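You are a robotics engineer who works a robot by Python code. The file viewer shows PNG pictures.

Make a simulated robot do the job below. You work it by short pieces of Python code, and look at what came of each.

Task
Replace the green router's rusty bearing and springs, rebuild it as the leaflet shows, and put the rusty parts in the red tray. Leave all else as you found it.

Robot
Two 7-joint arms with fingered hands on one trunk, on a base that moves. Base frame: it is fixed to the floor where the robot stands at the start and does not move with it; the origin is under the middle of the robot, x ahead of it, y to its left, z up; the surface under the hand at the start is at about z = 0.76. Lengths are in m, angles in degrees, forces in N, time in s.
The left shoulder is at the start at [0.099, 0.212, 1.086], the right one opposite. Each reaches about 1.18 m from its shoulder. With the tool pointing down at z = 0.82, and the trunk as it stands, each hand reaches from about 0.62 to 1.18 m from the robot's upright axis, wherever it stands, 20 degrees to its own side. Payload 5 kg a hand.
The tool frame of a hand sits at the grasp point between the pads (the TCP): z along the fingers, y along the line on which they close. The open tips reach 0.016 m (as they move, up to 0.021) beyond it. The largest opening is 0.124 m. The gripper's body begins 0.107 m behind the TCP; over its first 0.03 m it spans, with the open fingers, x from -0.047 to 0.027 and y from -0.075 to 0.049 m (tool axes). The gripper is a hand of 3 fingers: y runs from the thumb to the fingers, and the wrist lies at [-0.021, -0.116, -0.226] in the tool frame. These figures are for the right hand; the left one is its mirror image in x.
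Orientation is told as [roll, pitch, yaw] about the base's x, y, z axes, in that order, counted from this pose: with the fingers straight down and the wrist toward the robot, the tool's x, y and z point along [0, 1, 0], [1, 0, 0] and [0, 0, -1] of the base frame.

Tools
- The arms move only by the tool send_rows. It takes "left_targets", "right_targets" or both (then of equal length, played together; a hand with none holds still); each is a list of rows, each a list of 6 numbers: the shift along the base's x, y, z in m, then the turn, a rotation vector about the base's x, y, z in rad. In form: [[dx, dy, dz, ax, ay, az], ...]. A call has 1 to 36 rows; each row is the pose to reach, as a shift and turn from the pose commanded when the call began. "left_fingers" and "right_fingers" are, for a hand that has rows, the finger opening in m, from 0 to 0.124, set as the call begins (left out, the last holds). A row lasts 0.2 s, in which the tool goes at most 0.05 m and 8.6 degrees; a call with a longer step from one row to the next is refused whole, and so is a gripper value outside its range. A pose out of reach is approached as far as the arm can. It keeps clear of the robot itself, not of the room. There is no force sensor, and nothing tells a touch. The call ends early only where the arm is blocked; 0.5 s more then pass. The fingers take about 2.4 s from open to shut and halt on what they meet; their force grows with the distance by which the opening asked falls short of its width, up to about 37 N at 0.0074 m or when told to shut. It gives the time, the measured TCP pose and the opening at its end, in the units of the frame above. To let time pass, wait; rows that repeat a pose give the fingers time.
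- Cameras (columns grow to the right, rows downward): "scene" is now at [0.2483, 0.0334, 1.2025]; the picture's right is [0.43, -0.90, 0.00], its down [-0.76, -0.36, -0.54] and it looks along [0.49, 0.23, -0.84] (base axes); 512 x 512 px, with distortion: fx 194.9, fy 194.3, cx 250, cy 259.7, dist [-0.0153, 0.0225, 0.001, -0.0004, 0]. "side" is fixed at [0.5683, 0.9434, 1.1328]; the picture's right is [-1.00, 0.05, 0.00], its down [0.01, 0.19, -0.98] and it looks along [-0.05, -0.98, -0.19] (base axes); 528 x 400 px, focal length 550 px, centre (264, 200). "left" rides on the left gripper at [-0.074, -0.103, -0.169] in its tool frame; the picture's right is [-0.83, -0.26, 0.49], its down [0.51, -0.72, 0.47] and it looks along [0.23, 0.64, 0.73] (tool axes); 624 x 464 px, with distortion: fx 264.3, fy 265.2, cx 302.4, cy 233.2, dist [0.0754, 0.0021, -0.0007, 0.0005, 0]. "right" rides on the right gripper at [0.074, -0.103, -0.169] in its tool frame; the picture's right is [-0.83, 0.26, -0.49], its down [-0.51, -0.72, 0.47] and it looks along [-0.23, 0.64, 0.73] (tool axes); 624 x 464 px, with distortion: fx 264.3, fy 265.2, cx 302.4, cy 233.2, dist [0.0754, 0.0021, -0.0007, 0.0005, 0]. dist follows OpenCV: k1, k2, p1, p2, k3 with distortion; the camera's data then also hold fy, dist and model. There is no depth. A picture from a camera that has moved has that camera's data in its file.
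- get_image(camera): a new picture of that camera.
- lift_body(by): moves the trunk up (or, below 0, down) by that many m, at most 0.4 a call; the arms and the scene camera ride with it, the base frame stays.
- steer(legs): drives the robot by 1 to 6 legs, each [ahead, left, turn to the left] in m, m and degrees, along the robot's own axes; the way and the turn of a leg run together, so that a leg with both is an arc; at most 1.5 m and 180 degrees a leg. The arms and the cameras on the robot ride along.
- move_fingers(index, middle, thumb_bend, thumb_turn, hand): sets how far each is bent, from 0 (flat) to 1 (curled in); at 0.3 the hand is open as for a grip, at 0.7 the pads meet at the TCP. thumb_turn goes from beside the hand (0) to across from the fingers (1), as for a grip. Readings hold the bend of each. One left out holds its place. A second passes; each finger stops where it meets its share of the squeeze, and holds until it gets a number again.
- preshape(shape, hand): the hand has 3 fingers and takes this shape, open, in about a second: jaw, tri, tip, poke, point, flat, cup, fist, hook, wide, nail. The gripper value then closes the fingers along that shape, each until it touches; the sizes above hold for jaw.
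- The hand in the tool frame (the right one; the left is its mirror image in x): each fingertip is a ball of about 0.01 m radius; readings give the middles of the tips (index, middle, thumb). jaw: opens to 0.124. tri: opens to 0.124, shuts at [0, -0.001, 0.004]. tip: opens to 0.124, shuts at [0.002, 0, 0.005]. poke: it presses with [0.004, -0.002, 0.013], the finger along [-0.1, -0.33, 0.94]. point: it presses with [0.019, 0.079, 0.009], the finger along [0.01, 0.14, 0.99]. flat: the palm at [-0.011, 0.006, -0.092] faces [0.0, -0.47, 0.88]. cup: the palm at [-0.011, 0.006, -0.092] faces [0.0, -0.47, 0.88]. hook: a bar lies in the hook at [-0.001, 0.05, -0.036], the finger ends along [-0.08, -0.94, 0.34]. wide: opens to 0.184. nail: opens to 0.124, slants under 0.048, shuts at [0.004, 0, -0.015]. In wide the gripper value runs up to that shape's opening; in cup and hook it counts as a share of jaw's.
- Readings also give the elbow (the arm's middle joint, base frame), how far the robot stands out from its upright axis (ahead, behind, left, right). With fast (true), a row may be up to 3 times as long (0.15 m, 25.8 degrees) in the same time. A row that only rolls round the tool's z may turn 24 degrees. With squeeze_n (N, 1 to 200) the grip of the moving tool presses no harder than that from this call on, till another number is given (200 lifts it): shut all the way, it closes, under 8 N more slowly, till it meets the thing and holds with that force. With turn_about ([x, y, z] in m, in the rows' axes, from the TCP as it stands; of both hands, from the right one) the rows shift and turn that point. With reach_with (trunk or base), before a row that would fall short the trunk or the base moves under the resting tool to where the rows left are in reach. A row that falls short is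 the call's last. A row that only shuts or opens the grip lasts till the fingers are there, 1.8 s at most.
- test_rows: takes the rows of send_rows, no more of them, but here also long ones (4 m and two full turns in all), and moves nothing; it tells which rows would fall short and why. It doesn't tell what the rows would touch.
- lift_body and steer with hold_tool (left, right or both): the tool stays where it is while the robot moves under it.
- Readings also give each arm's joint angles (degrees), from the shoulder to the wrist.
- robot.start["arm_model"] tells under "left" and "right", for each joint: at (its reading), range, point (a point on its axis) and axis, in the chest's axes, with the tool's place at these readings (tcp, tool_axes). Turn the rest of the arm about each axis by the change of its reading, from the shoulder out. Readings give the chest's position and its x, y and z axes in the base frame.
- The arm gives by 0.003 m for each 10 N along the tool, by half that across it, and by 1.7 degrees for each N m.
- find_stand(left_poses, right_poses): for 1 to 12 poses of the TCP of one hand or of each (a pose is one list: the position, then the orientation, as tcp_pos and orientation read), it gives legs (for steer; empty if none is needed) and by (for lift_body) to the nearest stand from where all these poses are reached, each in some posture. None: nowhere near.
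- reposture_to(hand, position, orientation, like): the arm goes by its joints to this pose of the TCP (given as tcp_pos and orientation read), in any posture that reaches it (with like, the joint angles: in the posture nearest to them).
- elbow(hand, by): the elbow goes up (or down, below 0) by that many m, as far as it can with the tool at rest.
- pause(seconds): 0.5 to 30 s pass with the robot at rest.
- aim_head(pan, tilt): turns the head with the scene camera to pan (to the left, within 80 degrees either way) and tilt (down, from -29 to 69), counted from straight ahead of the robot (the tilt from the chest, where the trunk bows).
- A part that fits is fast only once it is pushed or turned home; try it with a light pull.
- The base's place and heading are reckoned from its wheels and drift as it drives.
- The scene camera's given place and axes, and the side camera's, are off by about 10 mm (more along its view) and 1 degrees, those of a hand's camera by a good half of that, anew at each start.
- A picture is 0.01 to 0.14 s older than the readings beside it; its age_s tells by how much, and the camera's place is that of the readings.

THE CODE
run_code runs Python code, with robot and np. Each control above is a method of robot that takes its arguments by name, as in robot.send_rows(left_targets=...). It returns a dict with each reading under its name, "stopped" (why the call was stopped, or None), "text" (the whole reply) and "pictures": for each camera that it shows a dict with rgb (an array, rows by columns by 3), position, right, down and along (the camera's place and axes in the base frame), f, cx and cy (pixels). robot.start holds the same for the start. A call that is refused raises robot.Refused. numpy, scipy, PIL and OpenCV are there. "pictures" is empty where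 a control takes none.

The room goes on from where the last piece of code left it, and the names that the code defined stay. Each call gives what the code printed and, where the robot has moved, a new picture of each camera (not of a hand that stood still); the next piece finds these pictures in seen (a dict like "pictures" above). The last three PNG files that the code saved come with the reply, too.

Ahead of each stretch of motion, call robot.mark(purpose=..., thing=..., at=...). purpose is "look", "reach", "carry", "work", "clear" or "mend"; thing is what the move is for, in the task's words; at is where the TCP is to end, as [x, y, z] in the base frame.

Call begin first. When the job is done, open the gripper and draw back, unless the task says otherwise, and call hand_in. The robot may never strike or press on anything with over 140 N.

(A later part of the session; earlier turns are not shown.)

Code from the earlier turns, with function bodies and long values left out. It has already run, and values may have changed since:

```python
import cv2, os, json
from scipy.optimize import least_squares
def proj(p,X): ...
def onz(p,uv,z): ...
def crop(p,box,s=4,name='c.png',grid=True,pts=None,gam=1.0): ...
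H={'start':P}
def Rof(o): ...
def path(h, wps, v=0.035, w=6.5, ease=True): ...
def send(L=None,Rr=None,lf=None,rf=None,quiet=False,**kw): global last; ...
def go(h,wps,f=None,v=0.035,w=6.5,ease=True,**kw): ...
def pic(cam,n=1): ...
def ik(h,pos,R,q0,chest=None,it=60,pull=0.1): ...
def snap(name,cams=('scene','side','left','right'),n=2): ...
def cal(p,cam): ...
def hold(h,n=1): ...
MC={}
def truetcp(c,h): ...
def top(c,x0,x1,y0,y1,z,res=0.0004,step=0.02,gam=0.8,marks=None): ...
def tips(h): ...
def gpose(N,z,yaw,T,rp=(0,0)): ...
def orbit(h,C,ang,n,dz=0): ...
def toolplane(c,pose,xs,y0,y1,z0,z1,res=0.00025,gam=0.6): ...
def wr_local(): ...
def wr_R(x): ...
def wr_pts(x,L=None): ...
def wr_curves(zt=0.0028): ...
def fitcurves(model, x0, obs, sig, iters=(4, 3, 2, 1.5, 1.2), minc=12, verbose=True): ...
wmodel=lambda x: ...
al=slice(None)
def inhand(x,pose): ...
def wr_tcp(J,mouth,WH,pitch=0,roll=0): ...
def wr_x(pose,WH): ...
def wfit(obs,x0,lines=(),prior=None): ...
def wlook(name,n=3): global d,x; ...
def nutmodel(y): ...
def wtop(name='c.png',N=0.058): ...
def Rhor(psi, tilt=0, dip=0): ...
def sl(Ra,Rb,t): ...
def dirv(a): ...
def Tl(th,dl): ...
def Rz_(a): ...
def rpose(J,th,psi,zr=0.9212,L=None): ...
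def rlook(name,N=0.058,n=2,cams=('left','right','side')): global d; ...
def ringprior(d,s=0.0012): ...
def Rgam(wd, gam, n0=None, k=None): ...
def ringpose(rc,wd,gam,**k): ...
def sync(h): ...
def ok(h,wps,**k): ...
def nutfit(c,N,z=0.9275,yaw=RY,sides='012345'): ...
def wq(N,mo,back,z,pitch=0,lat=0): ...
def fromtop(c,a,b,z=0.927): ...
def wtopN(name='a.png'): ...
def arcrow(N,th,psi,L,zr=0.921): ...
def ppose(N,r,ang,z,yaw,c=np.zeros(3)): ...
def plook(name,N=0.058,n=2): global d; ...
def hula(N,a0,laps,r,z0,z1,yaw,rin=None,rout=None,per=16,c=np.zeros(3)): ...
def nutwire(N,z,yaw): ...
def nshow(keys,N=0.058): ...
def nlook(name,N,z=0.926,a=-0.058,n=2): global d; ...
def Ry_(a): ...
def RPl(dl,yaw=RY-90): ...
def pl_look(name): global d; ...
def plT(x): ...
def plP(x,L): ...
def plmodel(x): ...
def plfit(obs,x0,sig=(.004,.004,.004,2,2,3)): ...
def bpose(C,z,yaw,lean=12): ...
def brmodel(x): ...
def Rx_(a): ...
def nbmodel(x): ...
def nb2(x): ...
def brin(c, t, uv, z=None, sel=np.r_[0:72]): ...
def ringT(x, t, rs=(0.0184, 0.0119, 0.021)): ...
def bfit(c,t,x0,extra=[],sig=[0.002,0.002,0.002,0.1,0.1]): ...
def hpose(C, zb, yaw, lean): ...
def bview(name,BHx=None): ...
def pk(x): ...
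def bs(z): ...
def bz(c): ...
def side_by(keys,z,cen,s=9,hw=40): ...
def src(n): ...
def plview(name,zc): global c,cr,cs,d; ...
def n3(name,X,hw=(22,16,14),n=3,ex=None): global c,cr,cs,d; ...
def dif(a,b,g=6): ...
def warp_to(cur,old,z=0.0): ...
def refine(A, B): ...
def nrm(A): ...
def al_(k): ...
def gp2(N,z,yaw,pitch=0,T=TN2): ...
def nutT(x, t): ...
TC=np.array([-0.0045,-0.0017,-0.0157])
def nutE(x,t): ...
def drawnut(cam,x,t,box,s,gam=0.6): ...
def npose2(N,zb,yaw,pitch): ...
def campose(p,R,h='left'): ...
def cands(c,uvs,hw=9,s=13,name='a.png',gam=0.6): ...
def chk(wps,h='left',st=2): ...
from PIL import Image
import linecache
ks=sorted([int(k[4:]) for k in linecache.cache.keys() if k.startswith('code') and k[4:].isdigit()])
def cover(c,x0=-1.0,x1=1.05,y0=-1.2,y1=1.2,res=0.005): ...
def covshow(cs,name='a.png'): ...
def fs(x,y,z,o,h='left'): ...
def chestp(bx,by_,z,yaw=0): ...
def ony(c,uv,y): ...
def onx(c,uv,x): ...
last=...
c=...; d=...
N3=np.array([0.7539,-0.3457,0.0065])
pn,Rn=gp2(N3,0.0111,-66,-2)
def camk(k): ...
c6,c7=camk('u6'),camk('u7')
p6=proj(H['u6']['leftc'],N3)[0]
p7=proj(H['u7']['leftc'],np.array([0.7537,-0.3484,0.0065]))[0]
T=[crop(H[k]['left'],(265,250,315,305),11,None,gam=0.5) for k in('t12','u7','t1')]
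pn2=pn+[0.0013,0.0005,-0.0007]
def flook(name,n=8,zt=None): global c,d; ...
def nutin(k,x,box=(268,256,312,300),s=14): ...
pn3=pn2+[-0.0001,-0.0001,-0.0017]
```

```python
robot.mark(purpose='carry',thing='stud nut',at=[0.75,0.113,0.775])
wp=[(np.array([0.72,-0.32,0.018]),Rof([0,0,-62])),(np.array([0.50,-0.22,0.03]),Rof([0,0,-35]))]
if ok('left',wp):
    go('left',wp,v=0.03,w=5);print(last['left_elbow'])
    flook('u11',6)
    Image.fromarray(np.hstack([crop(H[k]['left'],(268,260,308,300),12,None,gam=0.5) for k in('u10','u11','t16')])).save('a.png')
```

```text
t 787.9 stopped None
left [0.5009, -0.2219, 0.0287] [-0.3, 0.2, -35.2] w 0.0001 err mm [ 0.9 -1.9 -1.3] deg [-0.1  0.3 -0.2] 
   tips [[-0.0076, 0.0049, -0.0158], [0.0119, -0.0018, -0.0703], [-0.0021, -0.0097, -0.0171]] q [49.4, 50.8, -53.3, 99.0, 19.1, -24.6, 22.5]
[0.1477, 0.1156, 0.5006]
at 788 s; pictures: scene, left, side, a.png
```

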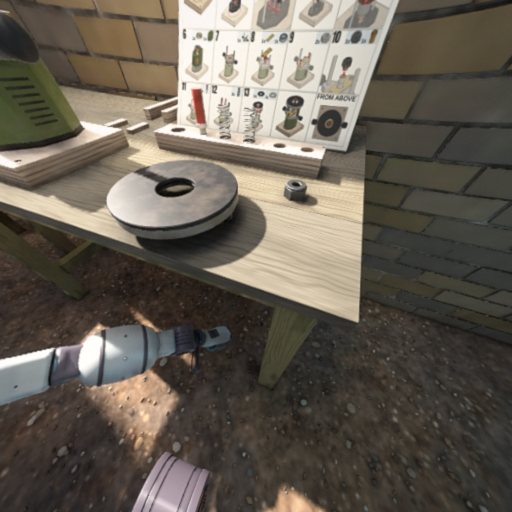

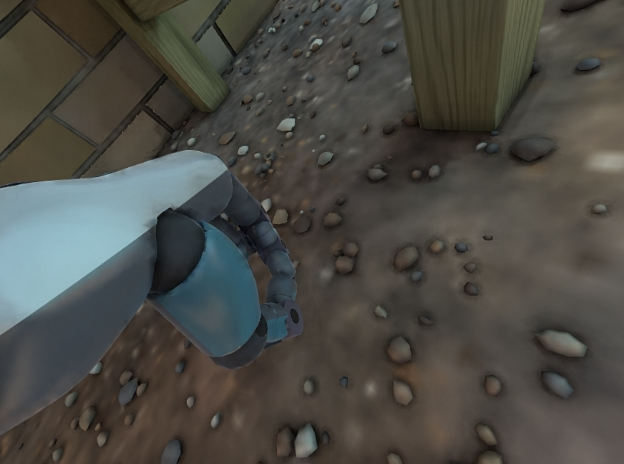

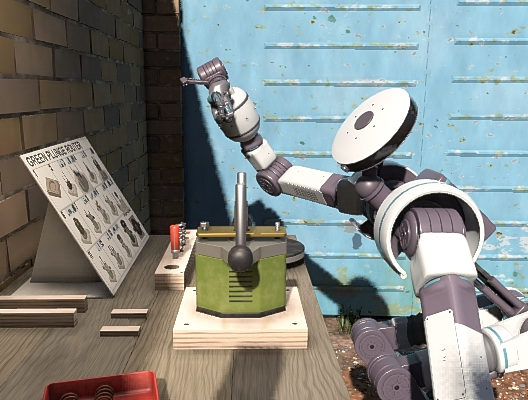

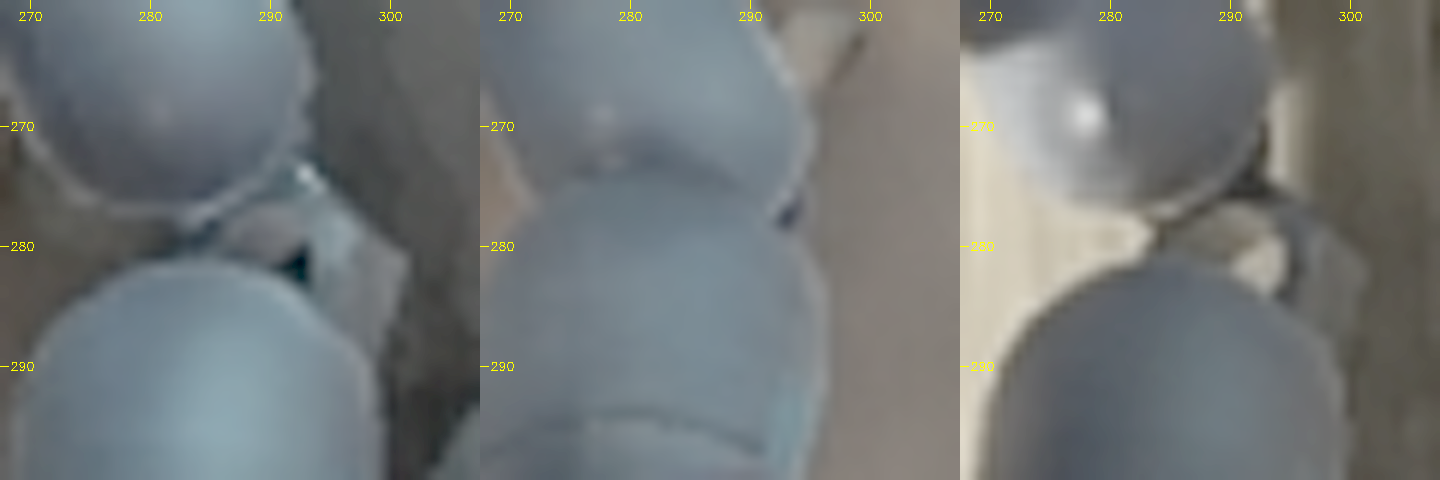

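```python
d=snap('u11',('left','right','scene'),8);c=camk('u11');d['leftc']=c;d['leftt']=(np.array(last['left_tcp_pos']),Rof(last['left_orientation']))
H['u5']['leftc']=camk('u5');H['u4']['leftc']=camk('u4')
T=[top(H[k]['leftc'],0.35,0.95,-0.55,-0.05,0.003,0.0006,0.05,gam=0.55) for k in('u11','u4')]
Image.fromarray(np.hstack(T)).save('a.png')
cr=cal(d['right'],'right');cr0=cal(H['u4r']['right'],'right')
Image.fromarray(np.vstack([crop(x,(90,0,330,130),6,None,gam=0.45) for x in(cr,cr0)])).save('b.png')
```

```text
at 788 s; pictures: a.png, b.png
```

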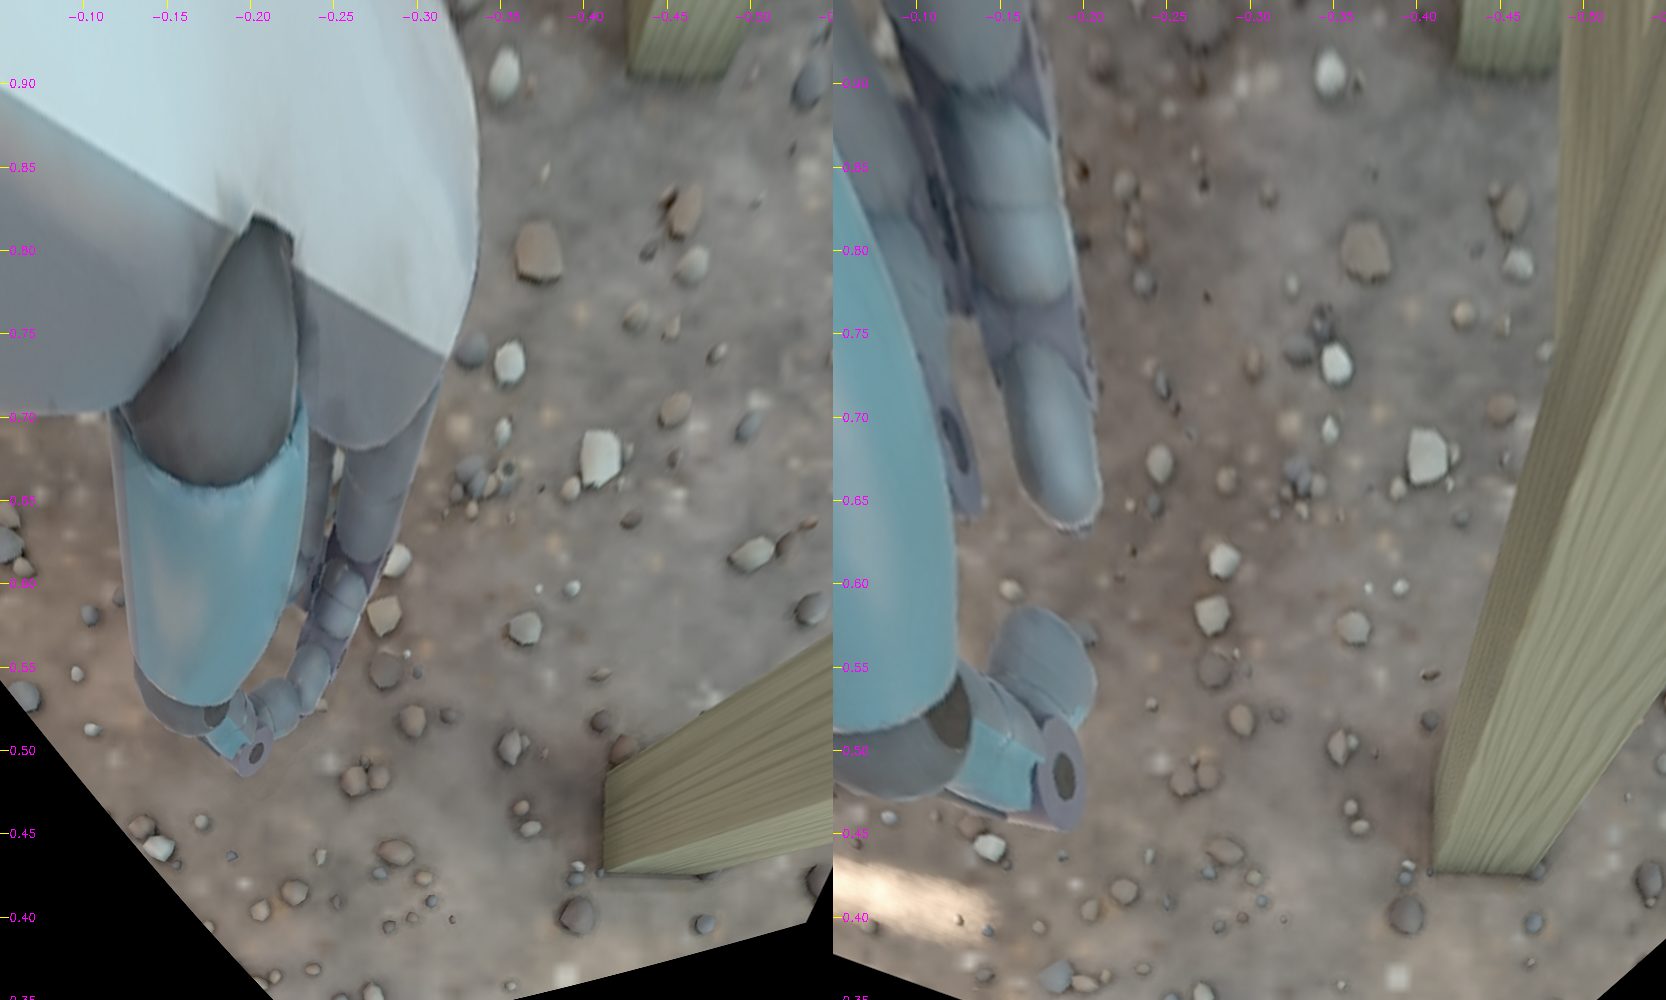

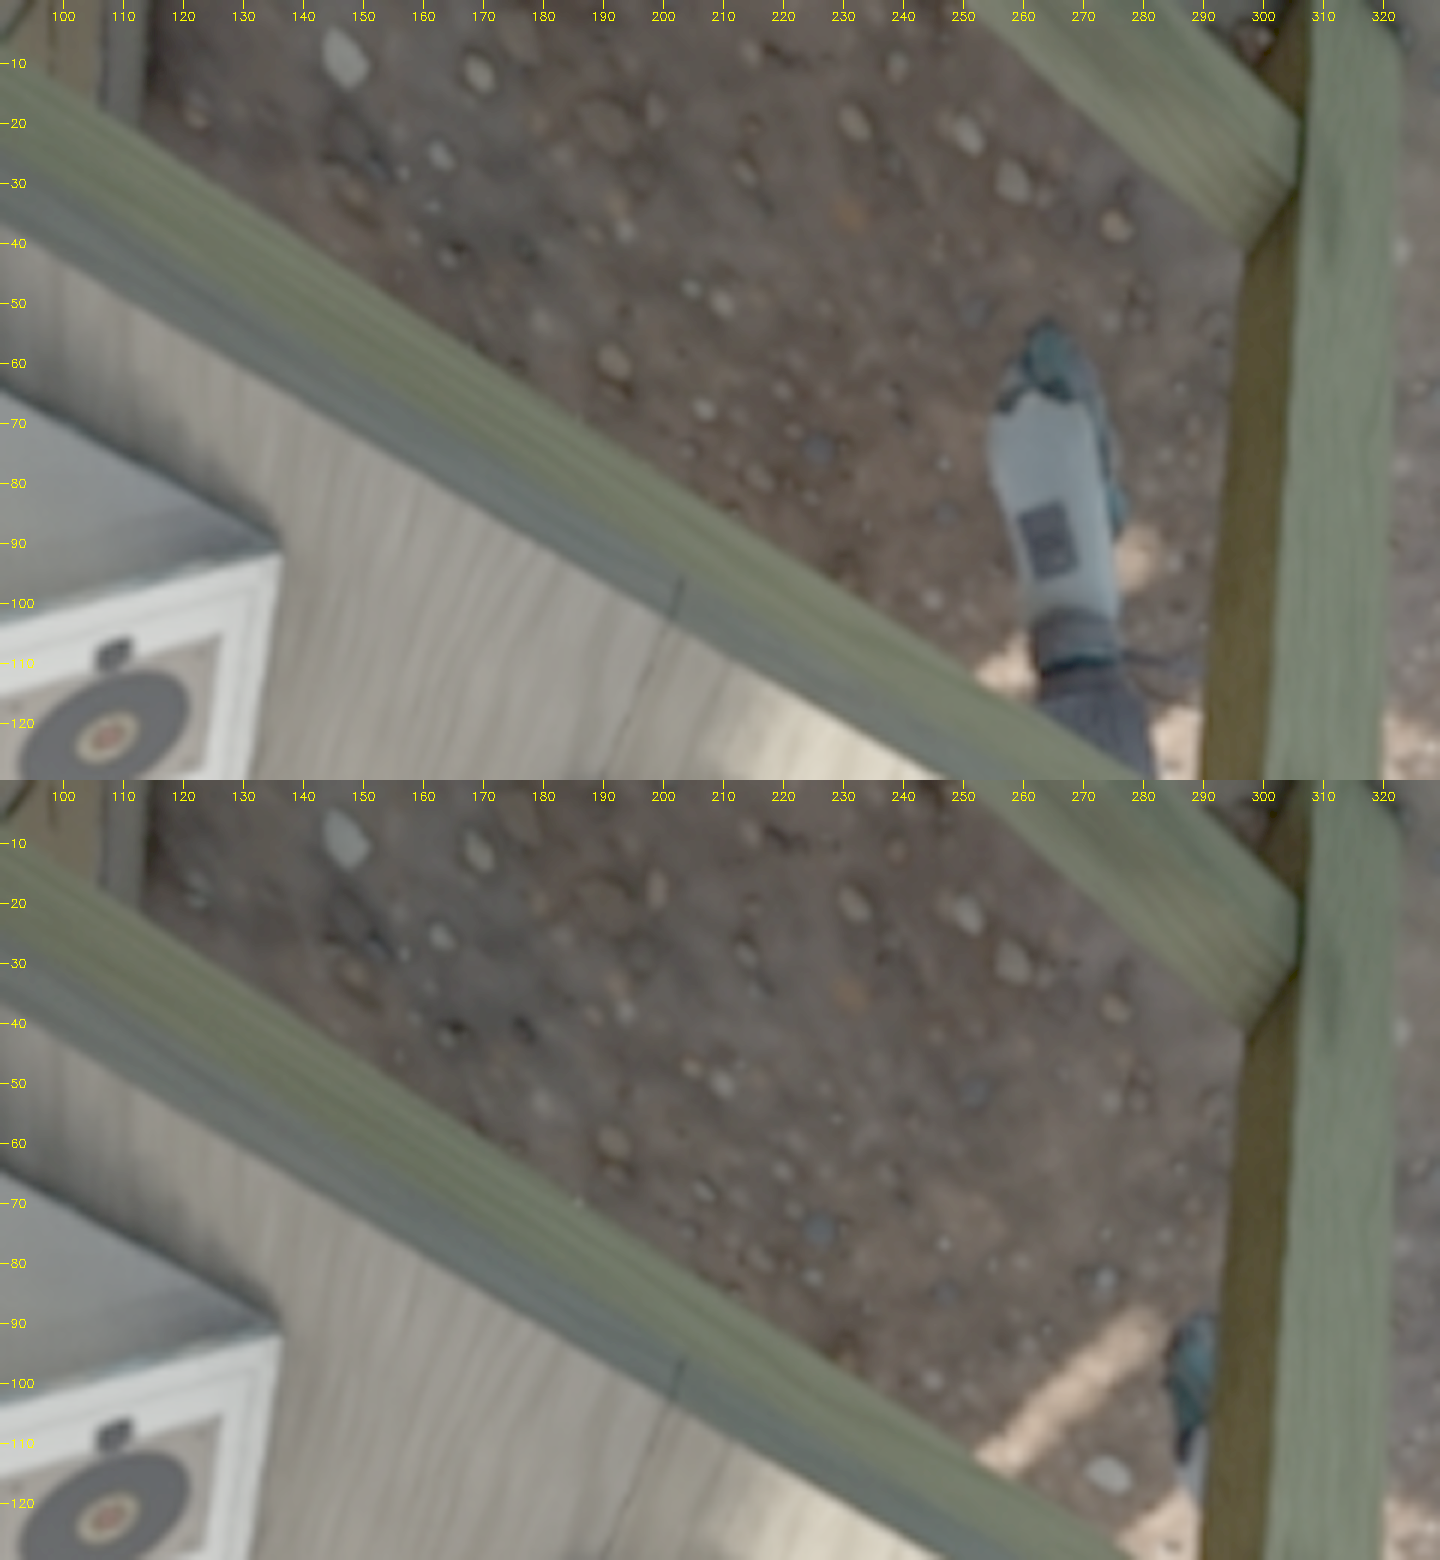

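```python
def enh(k,box=(274,264,306,296),s=13):
    t=crop(H[k]['left'],box,s,None,gam=0.6,grid=False).astype(np.float32)
    lo,hi=np.percentile(t,1),np.percentile(t,99.5);t=np.clip((t-lo)/(hi-lo),0,1)**0.8*255;t=t.astype(np.uint8).copy()
    for g in range(0,t.shape[0],5*s):
        for g2 in range(0,t.shape[1],5*s): cv2.circle(t,(g2+s,g+s),1,(255,255,0),-1)
    cv2.putText(t,k,(4,16),0,0.6,(255,255,0),1);return t
Image.fromarray(np.vstack([np.hstack([enh(k) for k in row]) for row in(('t2','u9','t13','t20'),('t3','u10','t15','t21'),('q18','q19','t16','t17'))])).save('a.png')
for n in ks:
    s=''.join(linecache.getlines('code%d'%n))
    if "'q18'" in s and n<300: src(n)
```

```text
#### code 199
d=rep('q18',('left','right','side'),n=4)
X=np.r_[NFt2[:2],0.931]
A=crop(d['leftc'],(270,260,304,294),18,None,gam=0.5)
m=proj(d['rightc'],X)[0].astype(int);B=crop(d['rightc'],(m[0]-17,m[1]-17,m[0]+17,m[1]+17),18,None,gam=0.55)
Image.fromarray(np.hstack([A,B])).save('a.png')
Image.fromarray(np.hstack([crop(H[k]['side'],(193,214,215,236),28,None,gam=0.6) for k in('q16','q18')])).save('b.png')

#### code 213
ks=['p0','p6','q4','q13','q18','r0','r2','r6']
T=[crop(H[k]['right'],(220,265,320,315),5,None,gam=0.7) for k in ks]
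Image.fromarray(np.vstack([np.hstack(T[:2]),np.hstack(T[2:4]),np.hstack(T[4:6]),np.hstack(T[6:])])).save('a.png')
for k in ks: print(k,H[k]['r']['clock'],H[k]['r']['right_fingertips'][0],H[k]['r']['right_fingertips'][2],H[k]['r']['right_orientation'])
at 788 s; pictures: a.png
```

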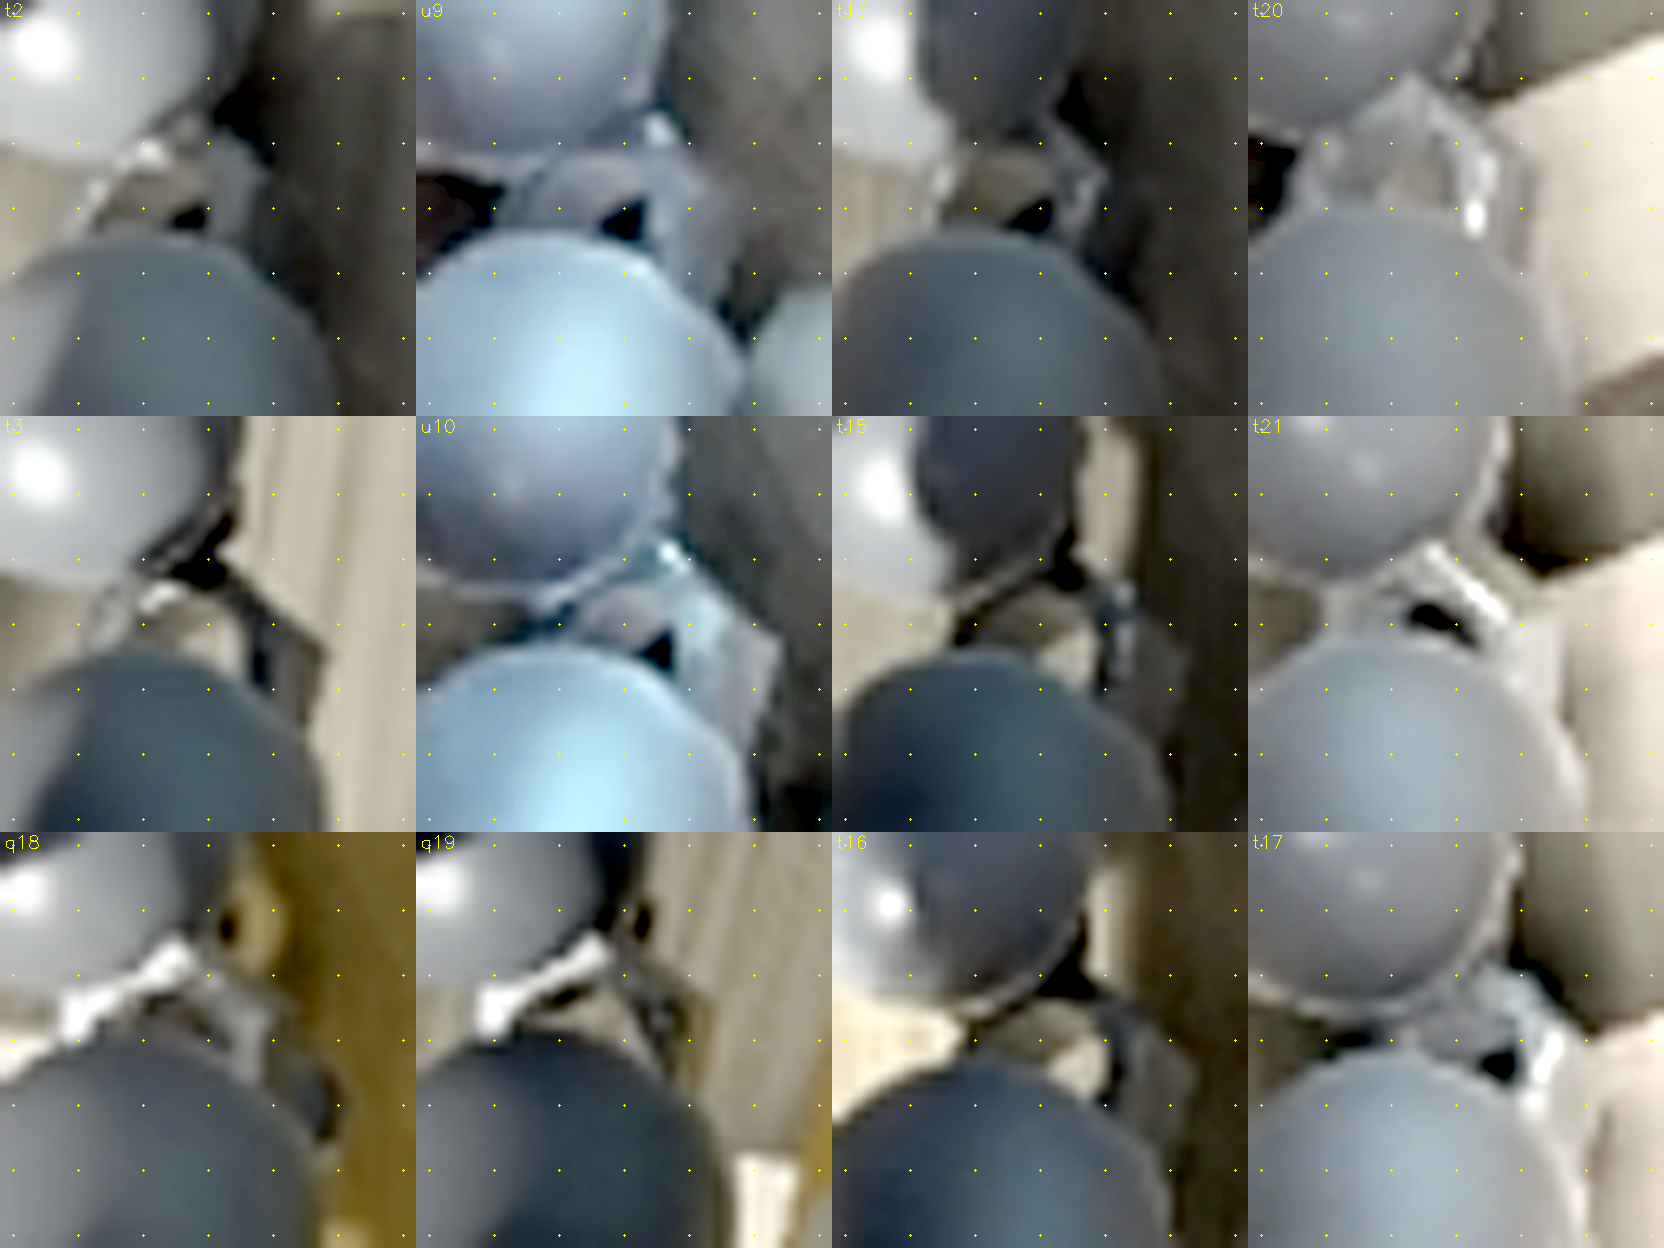

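```python
cod=sorted([int(k[4:]) for k in linecache.cache.keys() if k.startswith('code') and k[4:].isdigit()])
NX=np.array([0.6665,-0.3545,0.005])
Rh=Rof([0,0,-50]);ph=NX-Rh@np.array([-0.018,0.0,0.018]);print(ph,proj(campose(ph,Rh),NX))
robot.mark(purpose='mend',thing='dropped stud nut',at=[float(v) for v in NX])
wp=[(ph+[-0.02,0.015,0.008],Rh),(ph,Rh,0.015)]
if ok('left',wp):
    go('left',wp,f=0.024,v=0.035,w=5);print(last['left_elbow'],last['chest position'])
    flook('u12')
    m=proj(c,NX)[0].round().astype(int);print(m)
    a=crop(c,(m[0]-20,m[1]-20,m[0]+20,m[1]+20),18,None,gam=0.5)
    b=top(c,NX[0]-0.018,NX[0]+0.018,NX[1]-0.018,NX[1]+0.018,0.0065,res=0.00005,step=0.005,gam=0.5)
    Image.fromarray(np.hstack([a[:718,:718],b[:718,:718]])).save('a.png')
```

```text
[ 0.6803 -0.3429  0.023 ] [[316.6557 282.6456]]
t 790.2 stopped None
left [0.6808, -0.3439, 0.0219] [-0.1, 0.4, -49.9] w 0.0245 err mm [ 0.5 -1.  -1.1] deg [0.2 0.3 0.1] 
   tips [[-0.0052, 0.0227, -0.0139], [0.0128, -0.0036, -0.0577], [-0.0031, -0.0228, -0.0163]] q [82.0, 35.8, -78.1, 76.8, 52.2, -23.4, -4.9]
[0.3508, 0.0161, 0.489] [0.1022, -0.4487, 0.8386]
[316 283]
at 790 s; pictures: scene, left, side, a.png
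```

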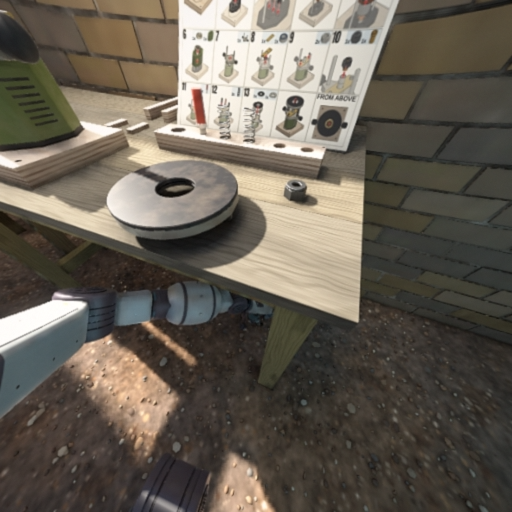

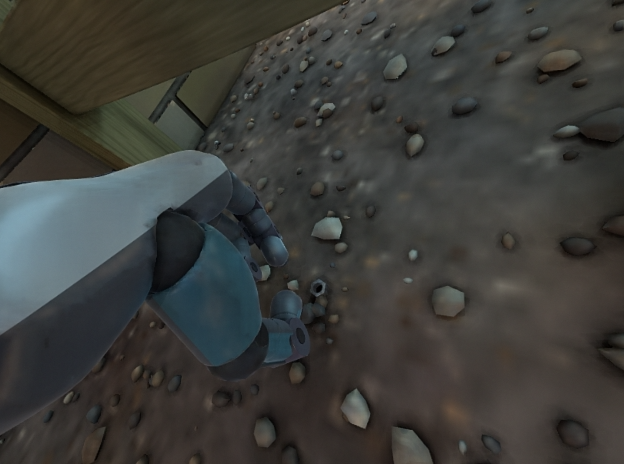

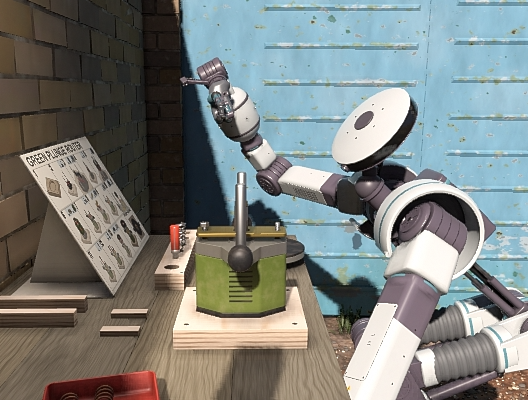

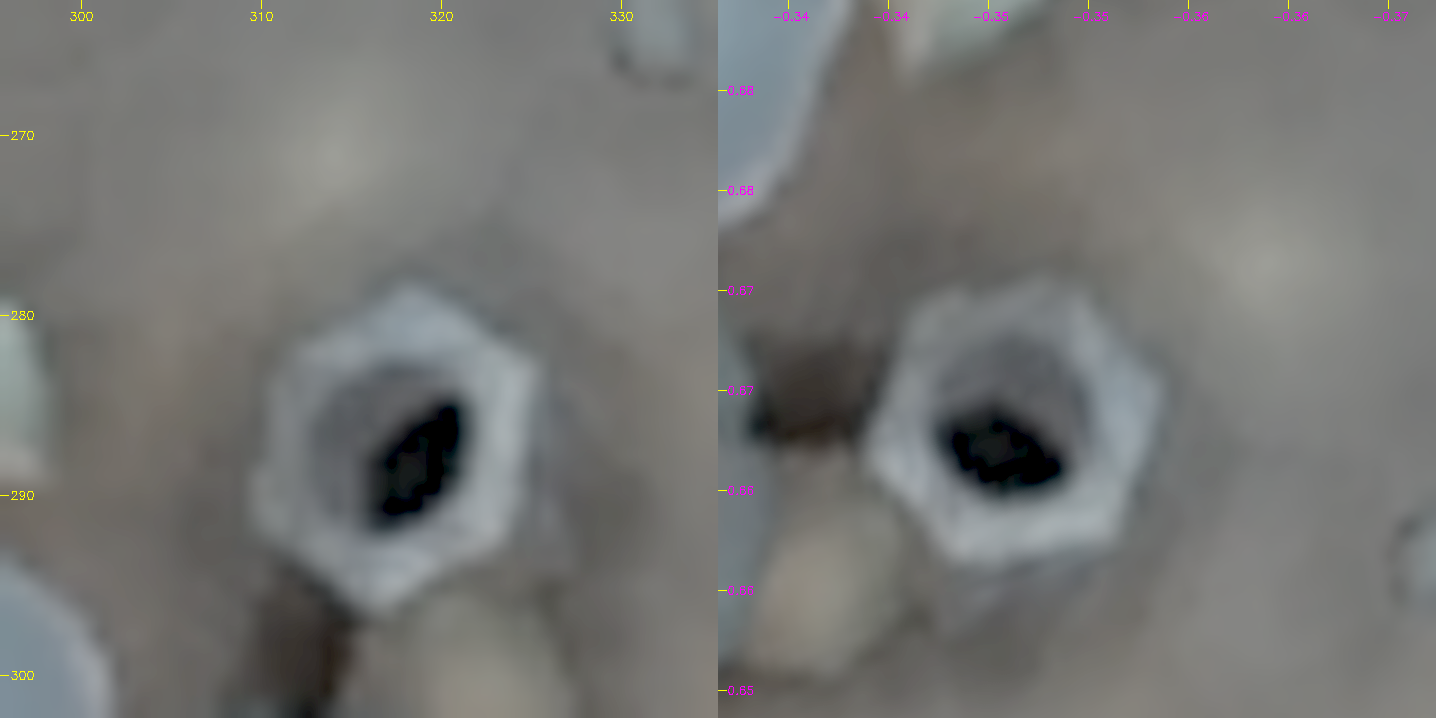

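```python
N4=np.array([0.6635,-0.3513,0.0065])
y=fitcurves(nutmodel,np.r_[N4,41],[(c,k,al) for k in '012345'],[.001,.001,.0001,4],iters=(1.5,1.2),minc=6);print(y);N4=np.r_[y[:2],0.0065];A4=y[3]
def railm(x,x0=0.5,x1=0.9,n=30):
    xs=np.linspace(x0,x1,n);yi=x[0]+x[1]*(xs-0.66)
    return {'ti':np.c_[xs,yi,xs*0+x[2]],'to':np.c_[xs,yi-x[4],xs*0+x[2]],'bi':np.c_[xs,yi,xs*0+x[3]]}
xr=np.array([-0.4245,-0.03,0.207,0.146,0.04])
for k in('u6','u7','u8'): H[k]['leftc']=camk(k)
T=[]
for k,box in(('u4',(280,30,420,170)),('u5',(200,0,520,170)),('u12',(0,0,400,140))):
    cc=H[k]['leftc'];P=np.vstack(list(railm(xr).values()));t=crop(cc,box,4,None,gam=0.5,pts=proj(cc,P));T.append(np.pad(t,((0,0),(0,1600-t.shape[1]),(0,0))))
Image.fromarray(np.vstack(T)[:1700]).save('a.png')
```

```text
fit n [6, 6, 6, 6, 5, 6] med px 0.15
[ 0.6634 -0.3512  0.0065 41.7183]
at 790 s; pictures: a.png
```

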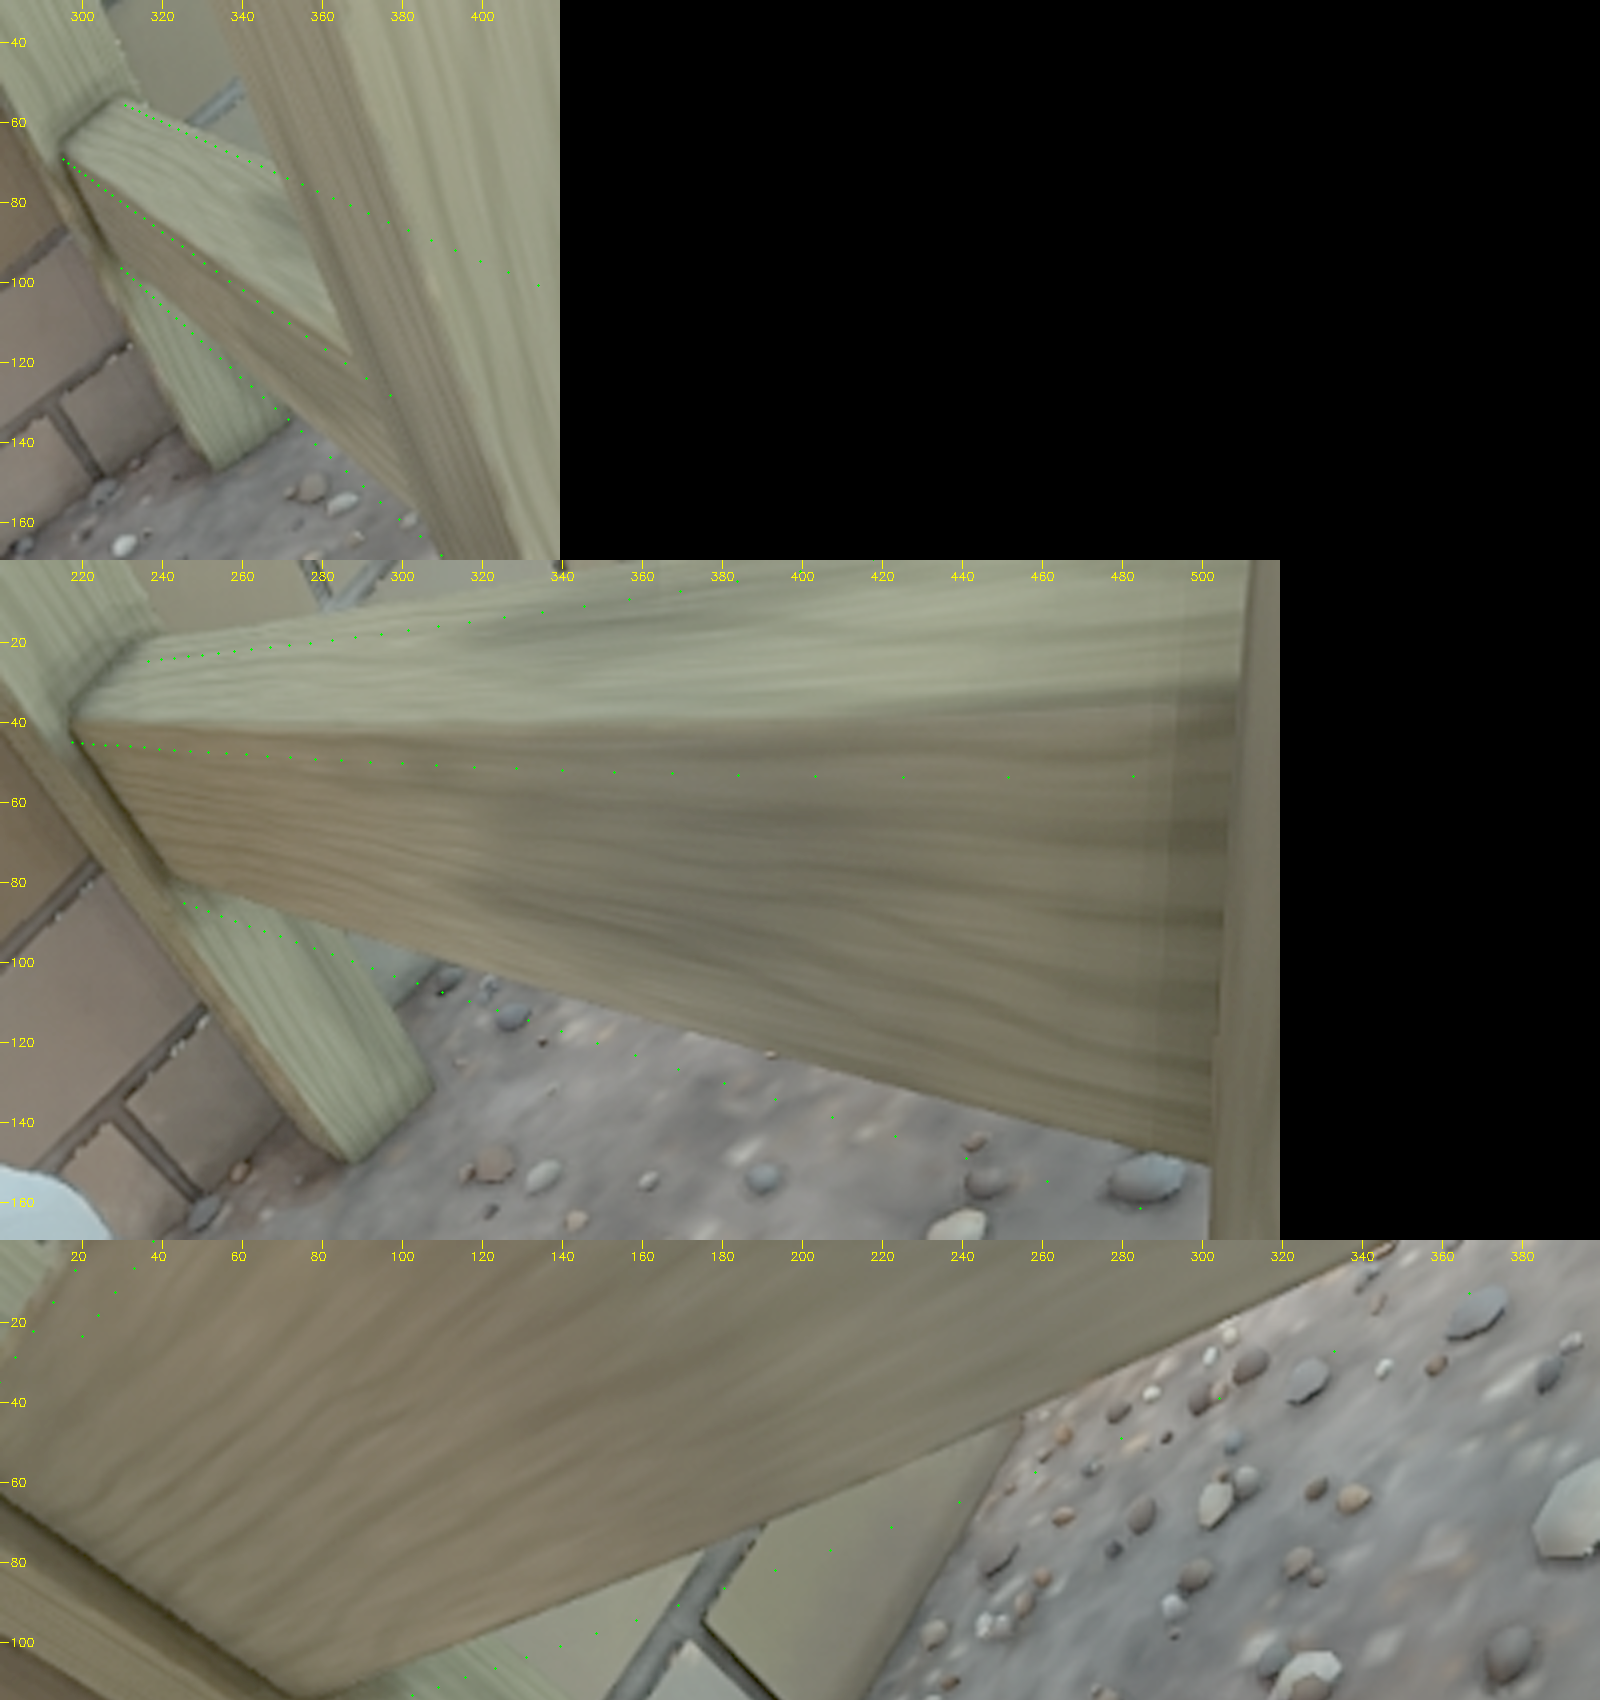

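```python
obsr=[('u4','ti',[(296,68),(367,118.5)]),('u4','to',[(312,54),(348,70.5)]),('u4','bi',[(310,96),(382,156)]),
('u5','ti',[(220,40),(300,41.5),(400,39),(500,32)]),('u5','to',[(240,18),(300,10.3),(355,1.5)]),('u5','bi',[(245,79),(340,108.5),(500,150.5)]),
('u12','bi',[(95,108.5),(200,67),(335,6.5)])]
def fr(x):
    o=[];B=railm(x,0.3,1.1,400)
    for k,e,uv in obsr:
        cc=H[k]['leftc'];P=B[e];P=P[((P-cc['position'])@cc['along'])/np.linalg.norm(P-cc['position'],axis=1)>0.55];m=proj(cc,P)
        for q in np.array(uv,float):
            i=np.clip(np.linalg.norm(m-q,axis=1).argmin(),0,len(m)-2);t=m[i+1]-m[i];t/=np.linalg.norm(t);o.append((q-m[i])@[-t[1],t[0]])
    return np.array(o)
sol=least_squares(fr,xr,x_scale=[.001,.01,.001,.001,.001]);xr=sol.x;print(xr,sol.fun.round(1))
cc=H['u5']['leftc'];Image.fromarray(crop(cc,(200,0,520,170),5,None,gam=0.5,pts=proj(cc,np.vstack(list(railm(xr).values()))))).save('a.png')
```

```text
[-0.4282 -0.027   0.2114  0.1505  0.0376] [-1.2 -3.9  0.2 -1.2 -1.7 -0.6  0.4 -0.3 -0.3  0.8  2.2  0.5 -0.7  2.2  1.6  2.2 -0.7 -0.5 -0.8]
at 790 s; pictures: a.png
```

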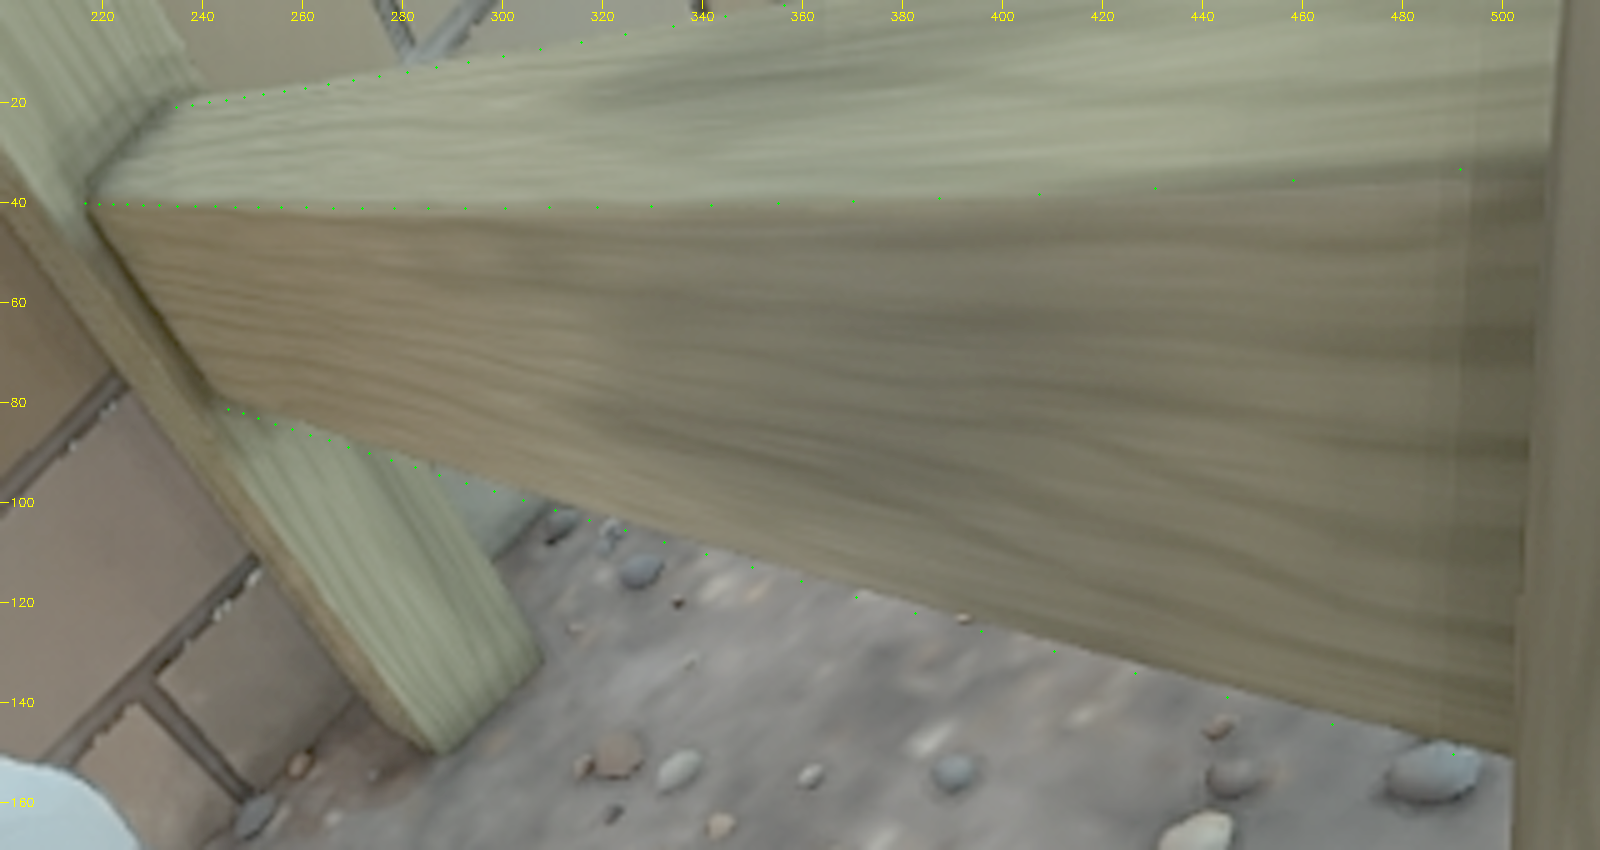

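```python
TN3=np.array([-0.0031,-0.0010,-0.016])
yw=A4-90+7;print(yw)
pn,Rn=gp2(N4,0.0104,yw,-2,TN3);print(pn)
def hop(p0,yw):
    NR=np.array([0.668,-0.457,0.21]);pe,Re=gp2(NR,0.21,-85,0,np.array([-0.004,-0.002,-0.003]))
    o=[];ys=[0,0.002,0.011,0.014,0.0,-0.04,-0.08,None,None,None];zs=[0.001,0.02,0.08,0.15,0.21,0.235,0.23,0.217,0.211,0.2075];ss=[0,0.02,0.14,0.32,0.52,0.72,0.9,0.99,1,1]
    for y_,z_,s_ in zip(ys,zs,ss):
        o.append((np.array([p0[0]+(pe[0]-p0[0])*s_,pe[1]+(0.002 if s_<1 else 0) if y_ is None else p0[1]+y_,z_]),Rof([0,0,yw+(-85-yw)*s_])@Rx_(-2*(1-s_))))
    return o
hp=hop(pn,yw)
q=np.array(last['left_joint angles'])
for p,R in hp:
    q,e,m,pts=ik('left',p,R,q,it=30);print(p.round(3),round(e,4),round(m),q.round(),'elbow',pts[3].round(2),'wrist',pts[5].round(2))
print(ok('left',[(pn,Rn)]+hp+[gp2(np.array([0.668,-0.462]),0.217,-85,10,TC)]))
send(L=path('left',[(pn+[0,0,0.012],Rn),(pn+[0,0,0.003],Rn,0.005),(pn,Rn,0.002)],v=0.012,w=4,ease=False)+[(pn,Rn)],squeeze_n=10)
flook('u13')
Image.fromarray(np.hstack([crop(c,(268,256,312,300),14,None,gam=0.5),nutin('u13',[-0.0031,-0.0012,-0.012,2,0,7])])).save('a.png')
```

```text
-41.28173939577958
[ 0.6666 -0.3499 -0.0056]
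[ 0.667 -0.35   0.001] 0.0 57 [ 73.  34. -68.  77.  35. -23.   9.] elbow [0.31 0.   0.45] wrist [ 0.59 -0.25  0.22]
[ 0.667 -0.348  0.02 ] 0.0 58 [ 73.  35. -68.  80.  36. -25.   9.] elbow [0.31 0.01 0.46] wrist [ 0.59 -0.25  0.24]
[ 0.667 -0.339  0.08 ] 0.0 56 [ 78.  41. -72.  88.  43. -28.   4.] elbow [0.32 0.05 0.5 ] wrist [ 0.6  -0.23  0.3 ]
[ 0.668 -0.336  0.15 ] 0.0 49 [ 86.  46. -77.  95.  55. -31.  -5.] elbow [0.35 0.08 0.55] wrist [ 0.62 -0.22  0.37]
[ 0.669 -0.35   0.21 ] 0.0 45 [ 93.  47. -79.  99.  66. -36. -15.] elbow [0.37 0.09 0.58] wrist [ 0.64 -0.23  0.43]
[ 0.671 -0.39   0.235] 0.0 45 [ 97.  44. -80.  99.  72. -40. -24.] elbow [0.4  0.07 0.59] wrist [ 0.66 -0.27  0.46]
[ 0.672 -0.43   0.23 ] 0.0 49 [ 98.  39. -81.  95.  77. -43. -33.] elbow [0.42 0.03 0.58] wrist [ 0.67 -0.31  0.46]
[ 0.672 -0.457  0.217] 0.0 52 [ 98.  35. -81.  92.  79. -45. -37.] elbow [0.44 0.01 0.56] wrist [ 0.68 -0.34  0.44]
[ 0.672 -0.459  0.211] 0.0 53 [ 97.  35. -81.  91.  79. -45. -38.] elbow [0.43 0.   0.56] wrist [ 0.68 -0.34  0.44]
[ 0.672 -0.459  0.208] 0.0 53 [ 96.  34. -80.  91.  78. -45. -39.] elbow [0.43 0.   0.55] wrist [ 0.68 -0.34  0.43]
True
t 791.8 stopped None
left [0.666, -0.3495, -0.0043] [-0.2, -1.9, -41.4] w 0.0248 err mm [-0.6  0.4  1.3] deg [-0.1  0.2 -0.1] 
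   tips [[-0.0056, 0.0226, -0.0148], [0.0128, -0.0036, -0.0577], [-0.003, -0.0226, -0.017]] q [72.6, 33.2, -67.7, 76.1, 35.7, -23.1, 7.8]
at 792 s; pictures: scene, left, side, a.png
```

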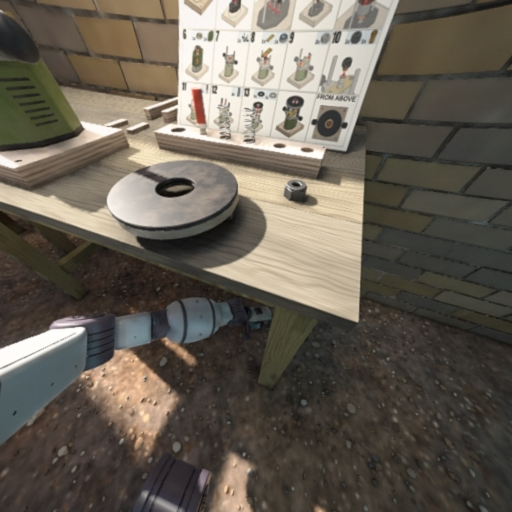

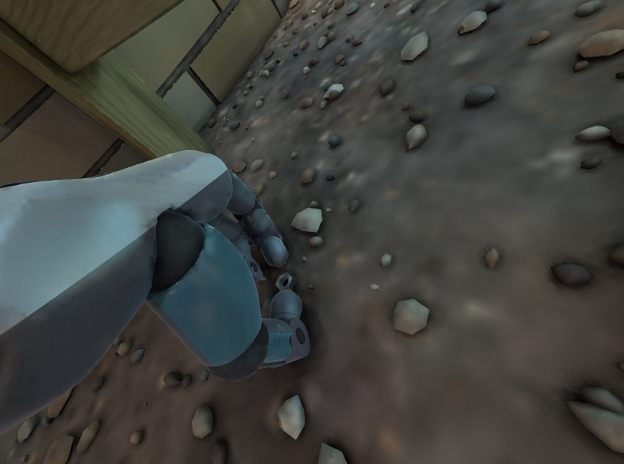

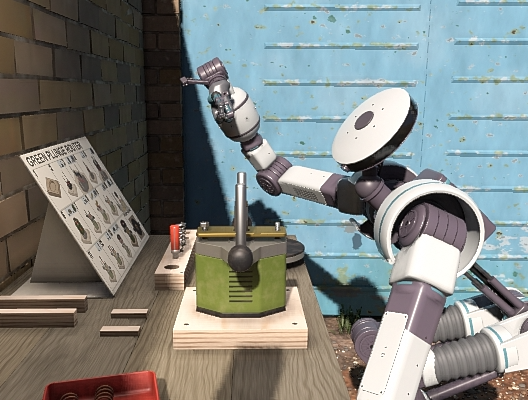

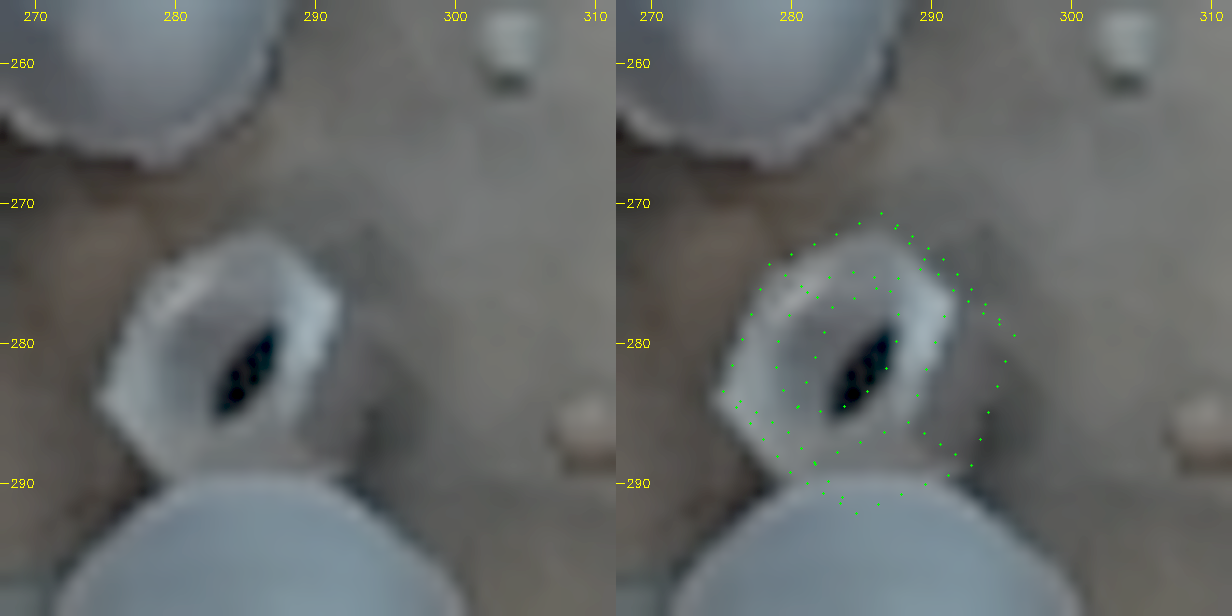

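```python
print('top edge',onz(cr0,np.array([[201.,102],[82.5,31.5]]),0.7604))
yy=onz(cr0,np.array([[201.,102]]),0.7604)[0][1]
print('top lower',ony(cr0,[[203.5,95.5]],yy))
for y_ in(-0.478,-0.47,-0.46): print('apron lower',y_,ony(cr0,[[200,80.5],[150,49]],y_))
sd=pic('side',3);crop(sd,(300,280,460,400),8,'a.png',gam=0.7)
```

```text
top edge [[ 0.697  -0.5017  0.7604]
 [ 0.8435 -0.5052  0.7604]]
top lower [[ 0.6964 -0.5017  0.7436]]
apron lower -0.478 [[ 0.7079 -0.478   0.6847]
 [ 0.786  -0.478   0.6829]]
apron lower -0.47 [[ 0.7079 -0.47    0.6743]
 [ 0.7878 -0.47    0.6725]]
apron lower -0.46 [[ 0.708  -0.46    0.6613]
 [ 0.79   -0.46    0.6594]]
at 792 s; pictures: a.png
```

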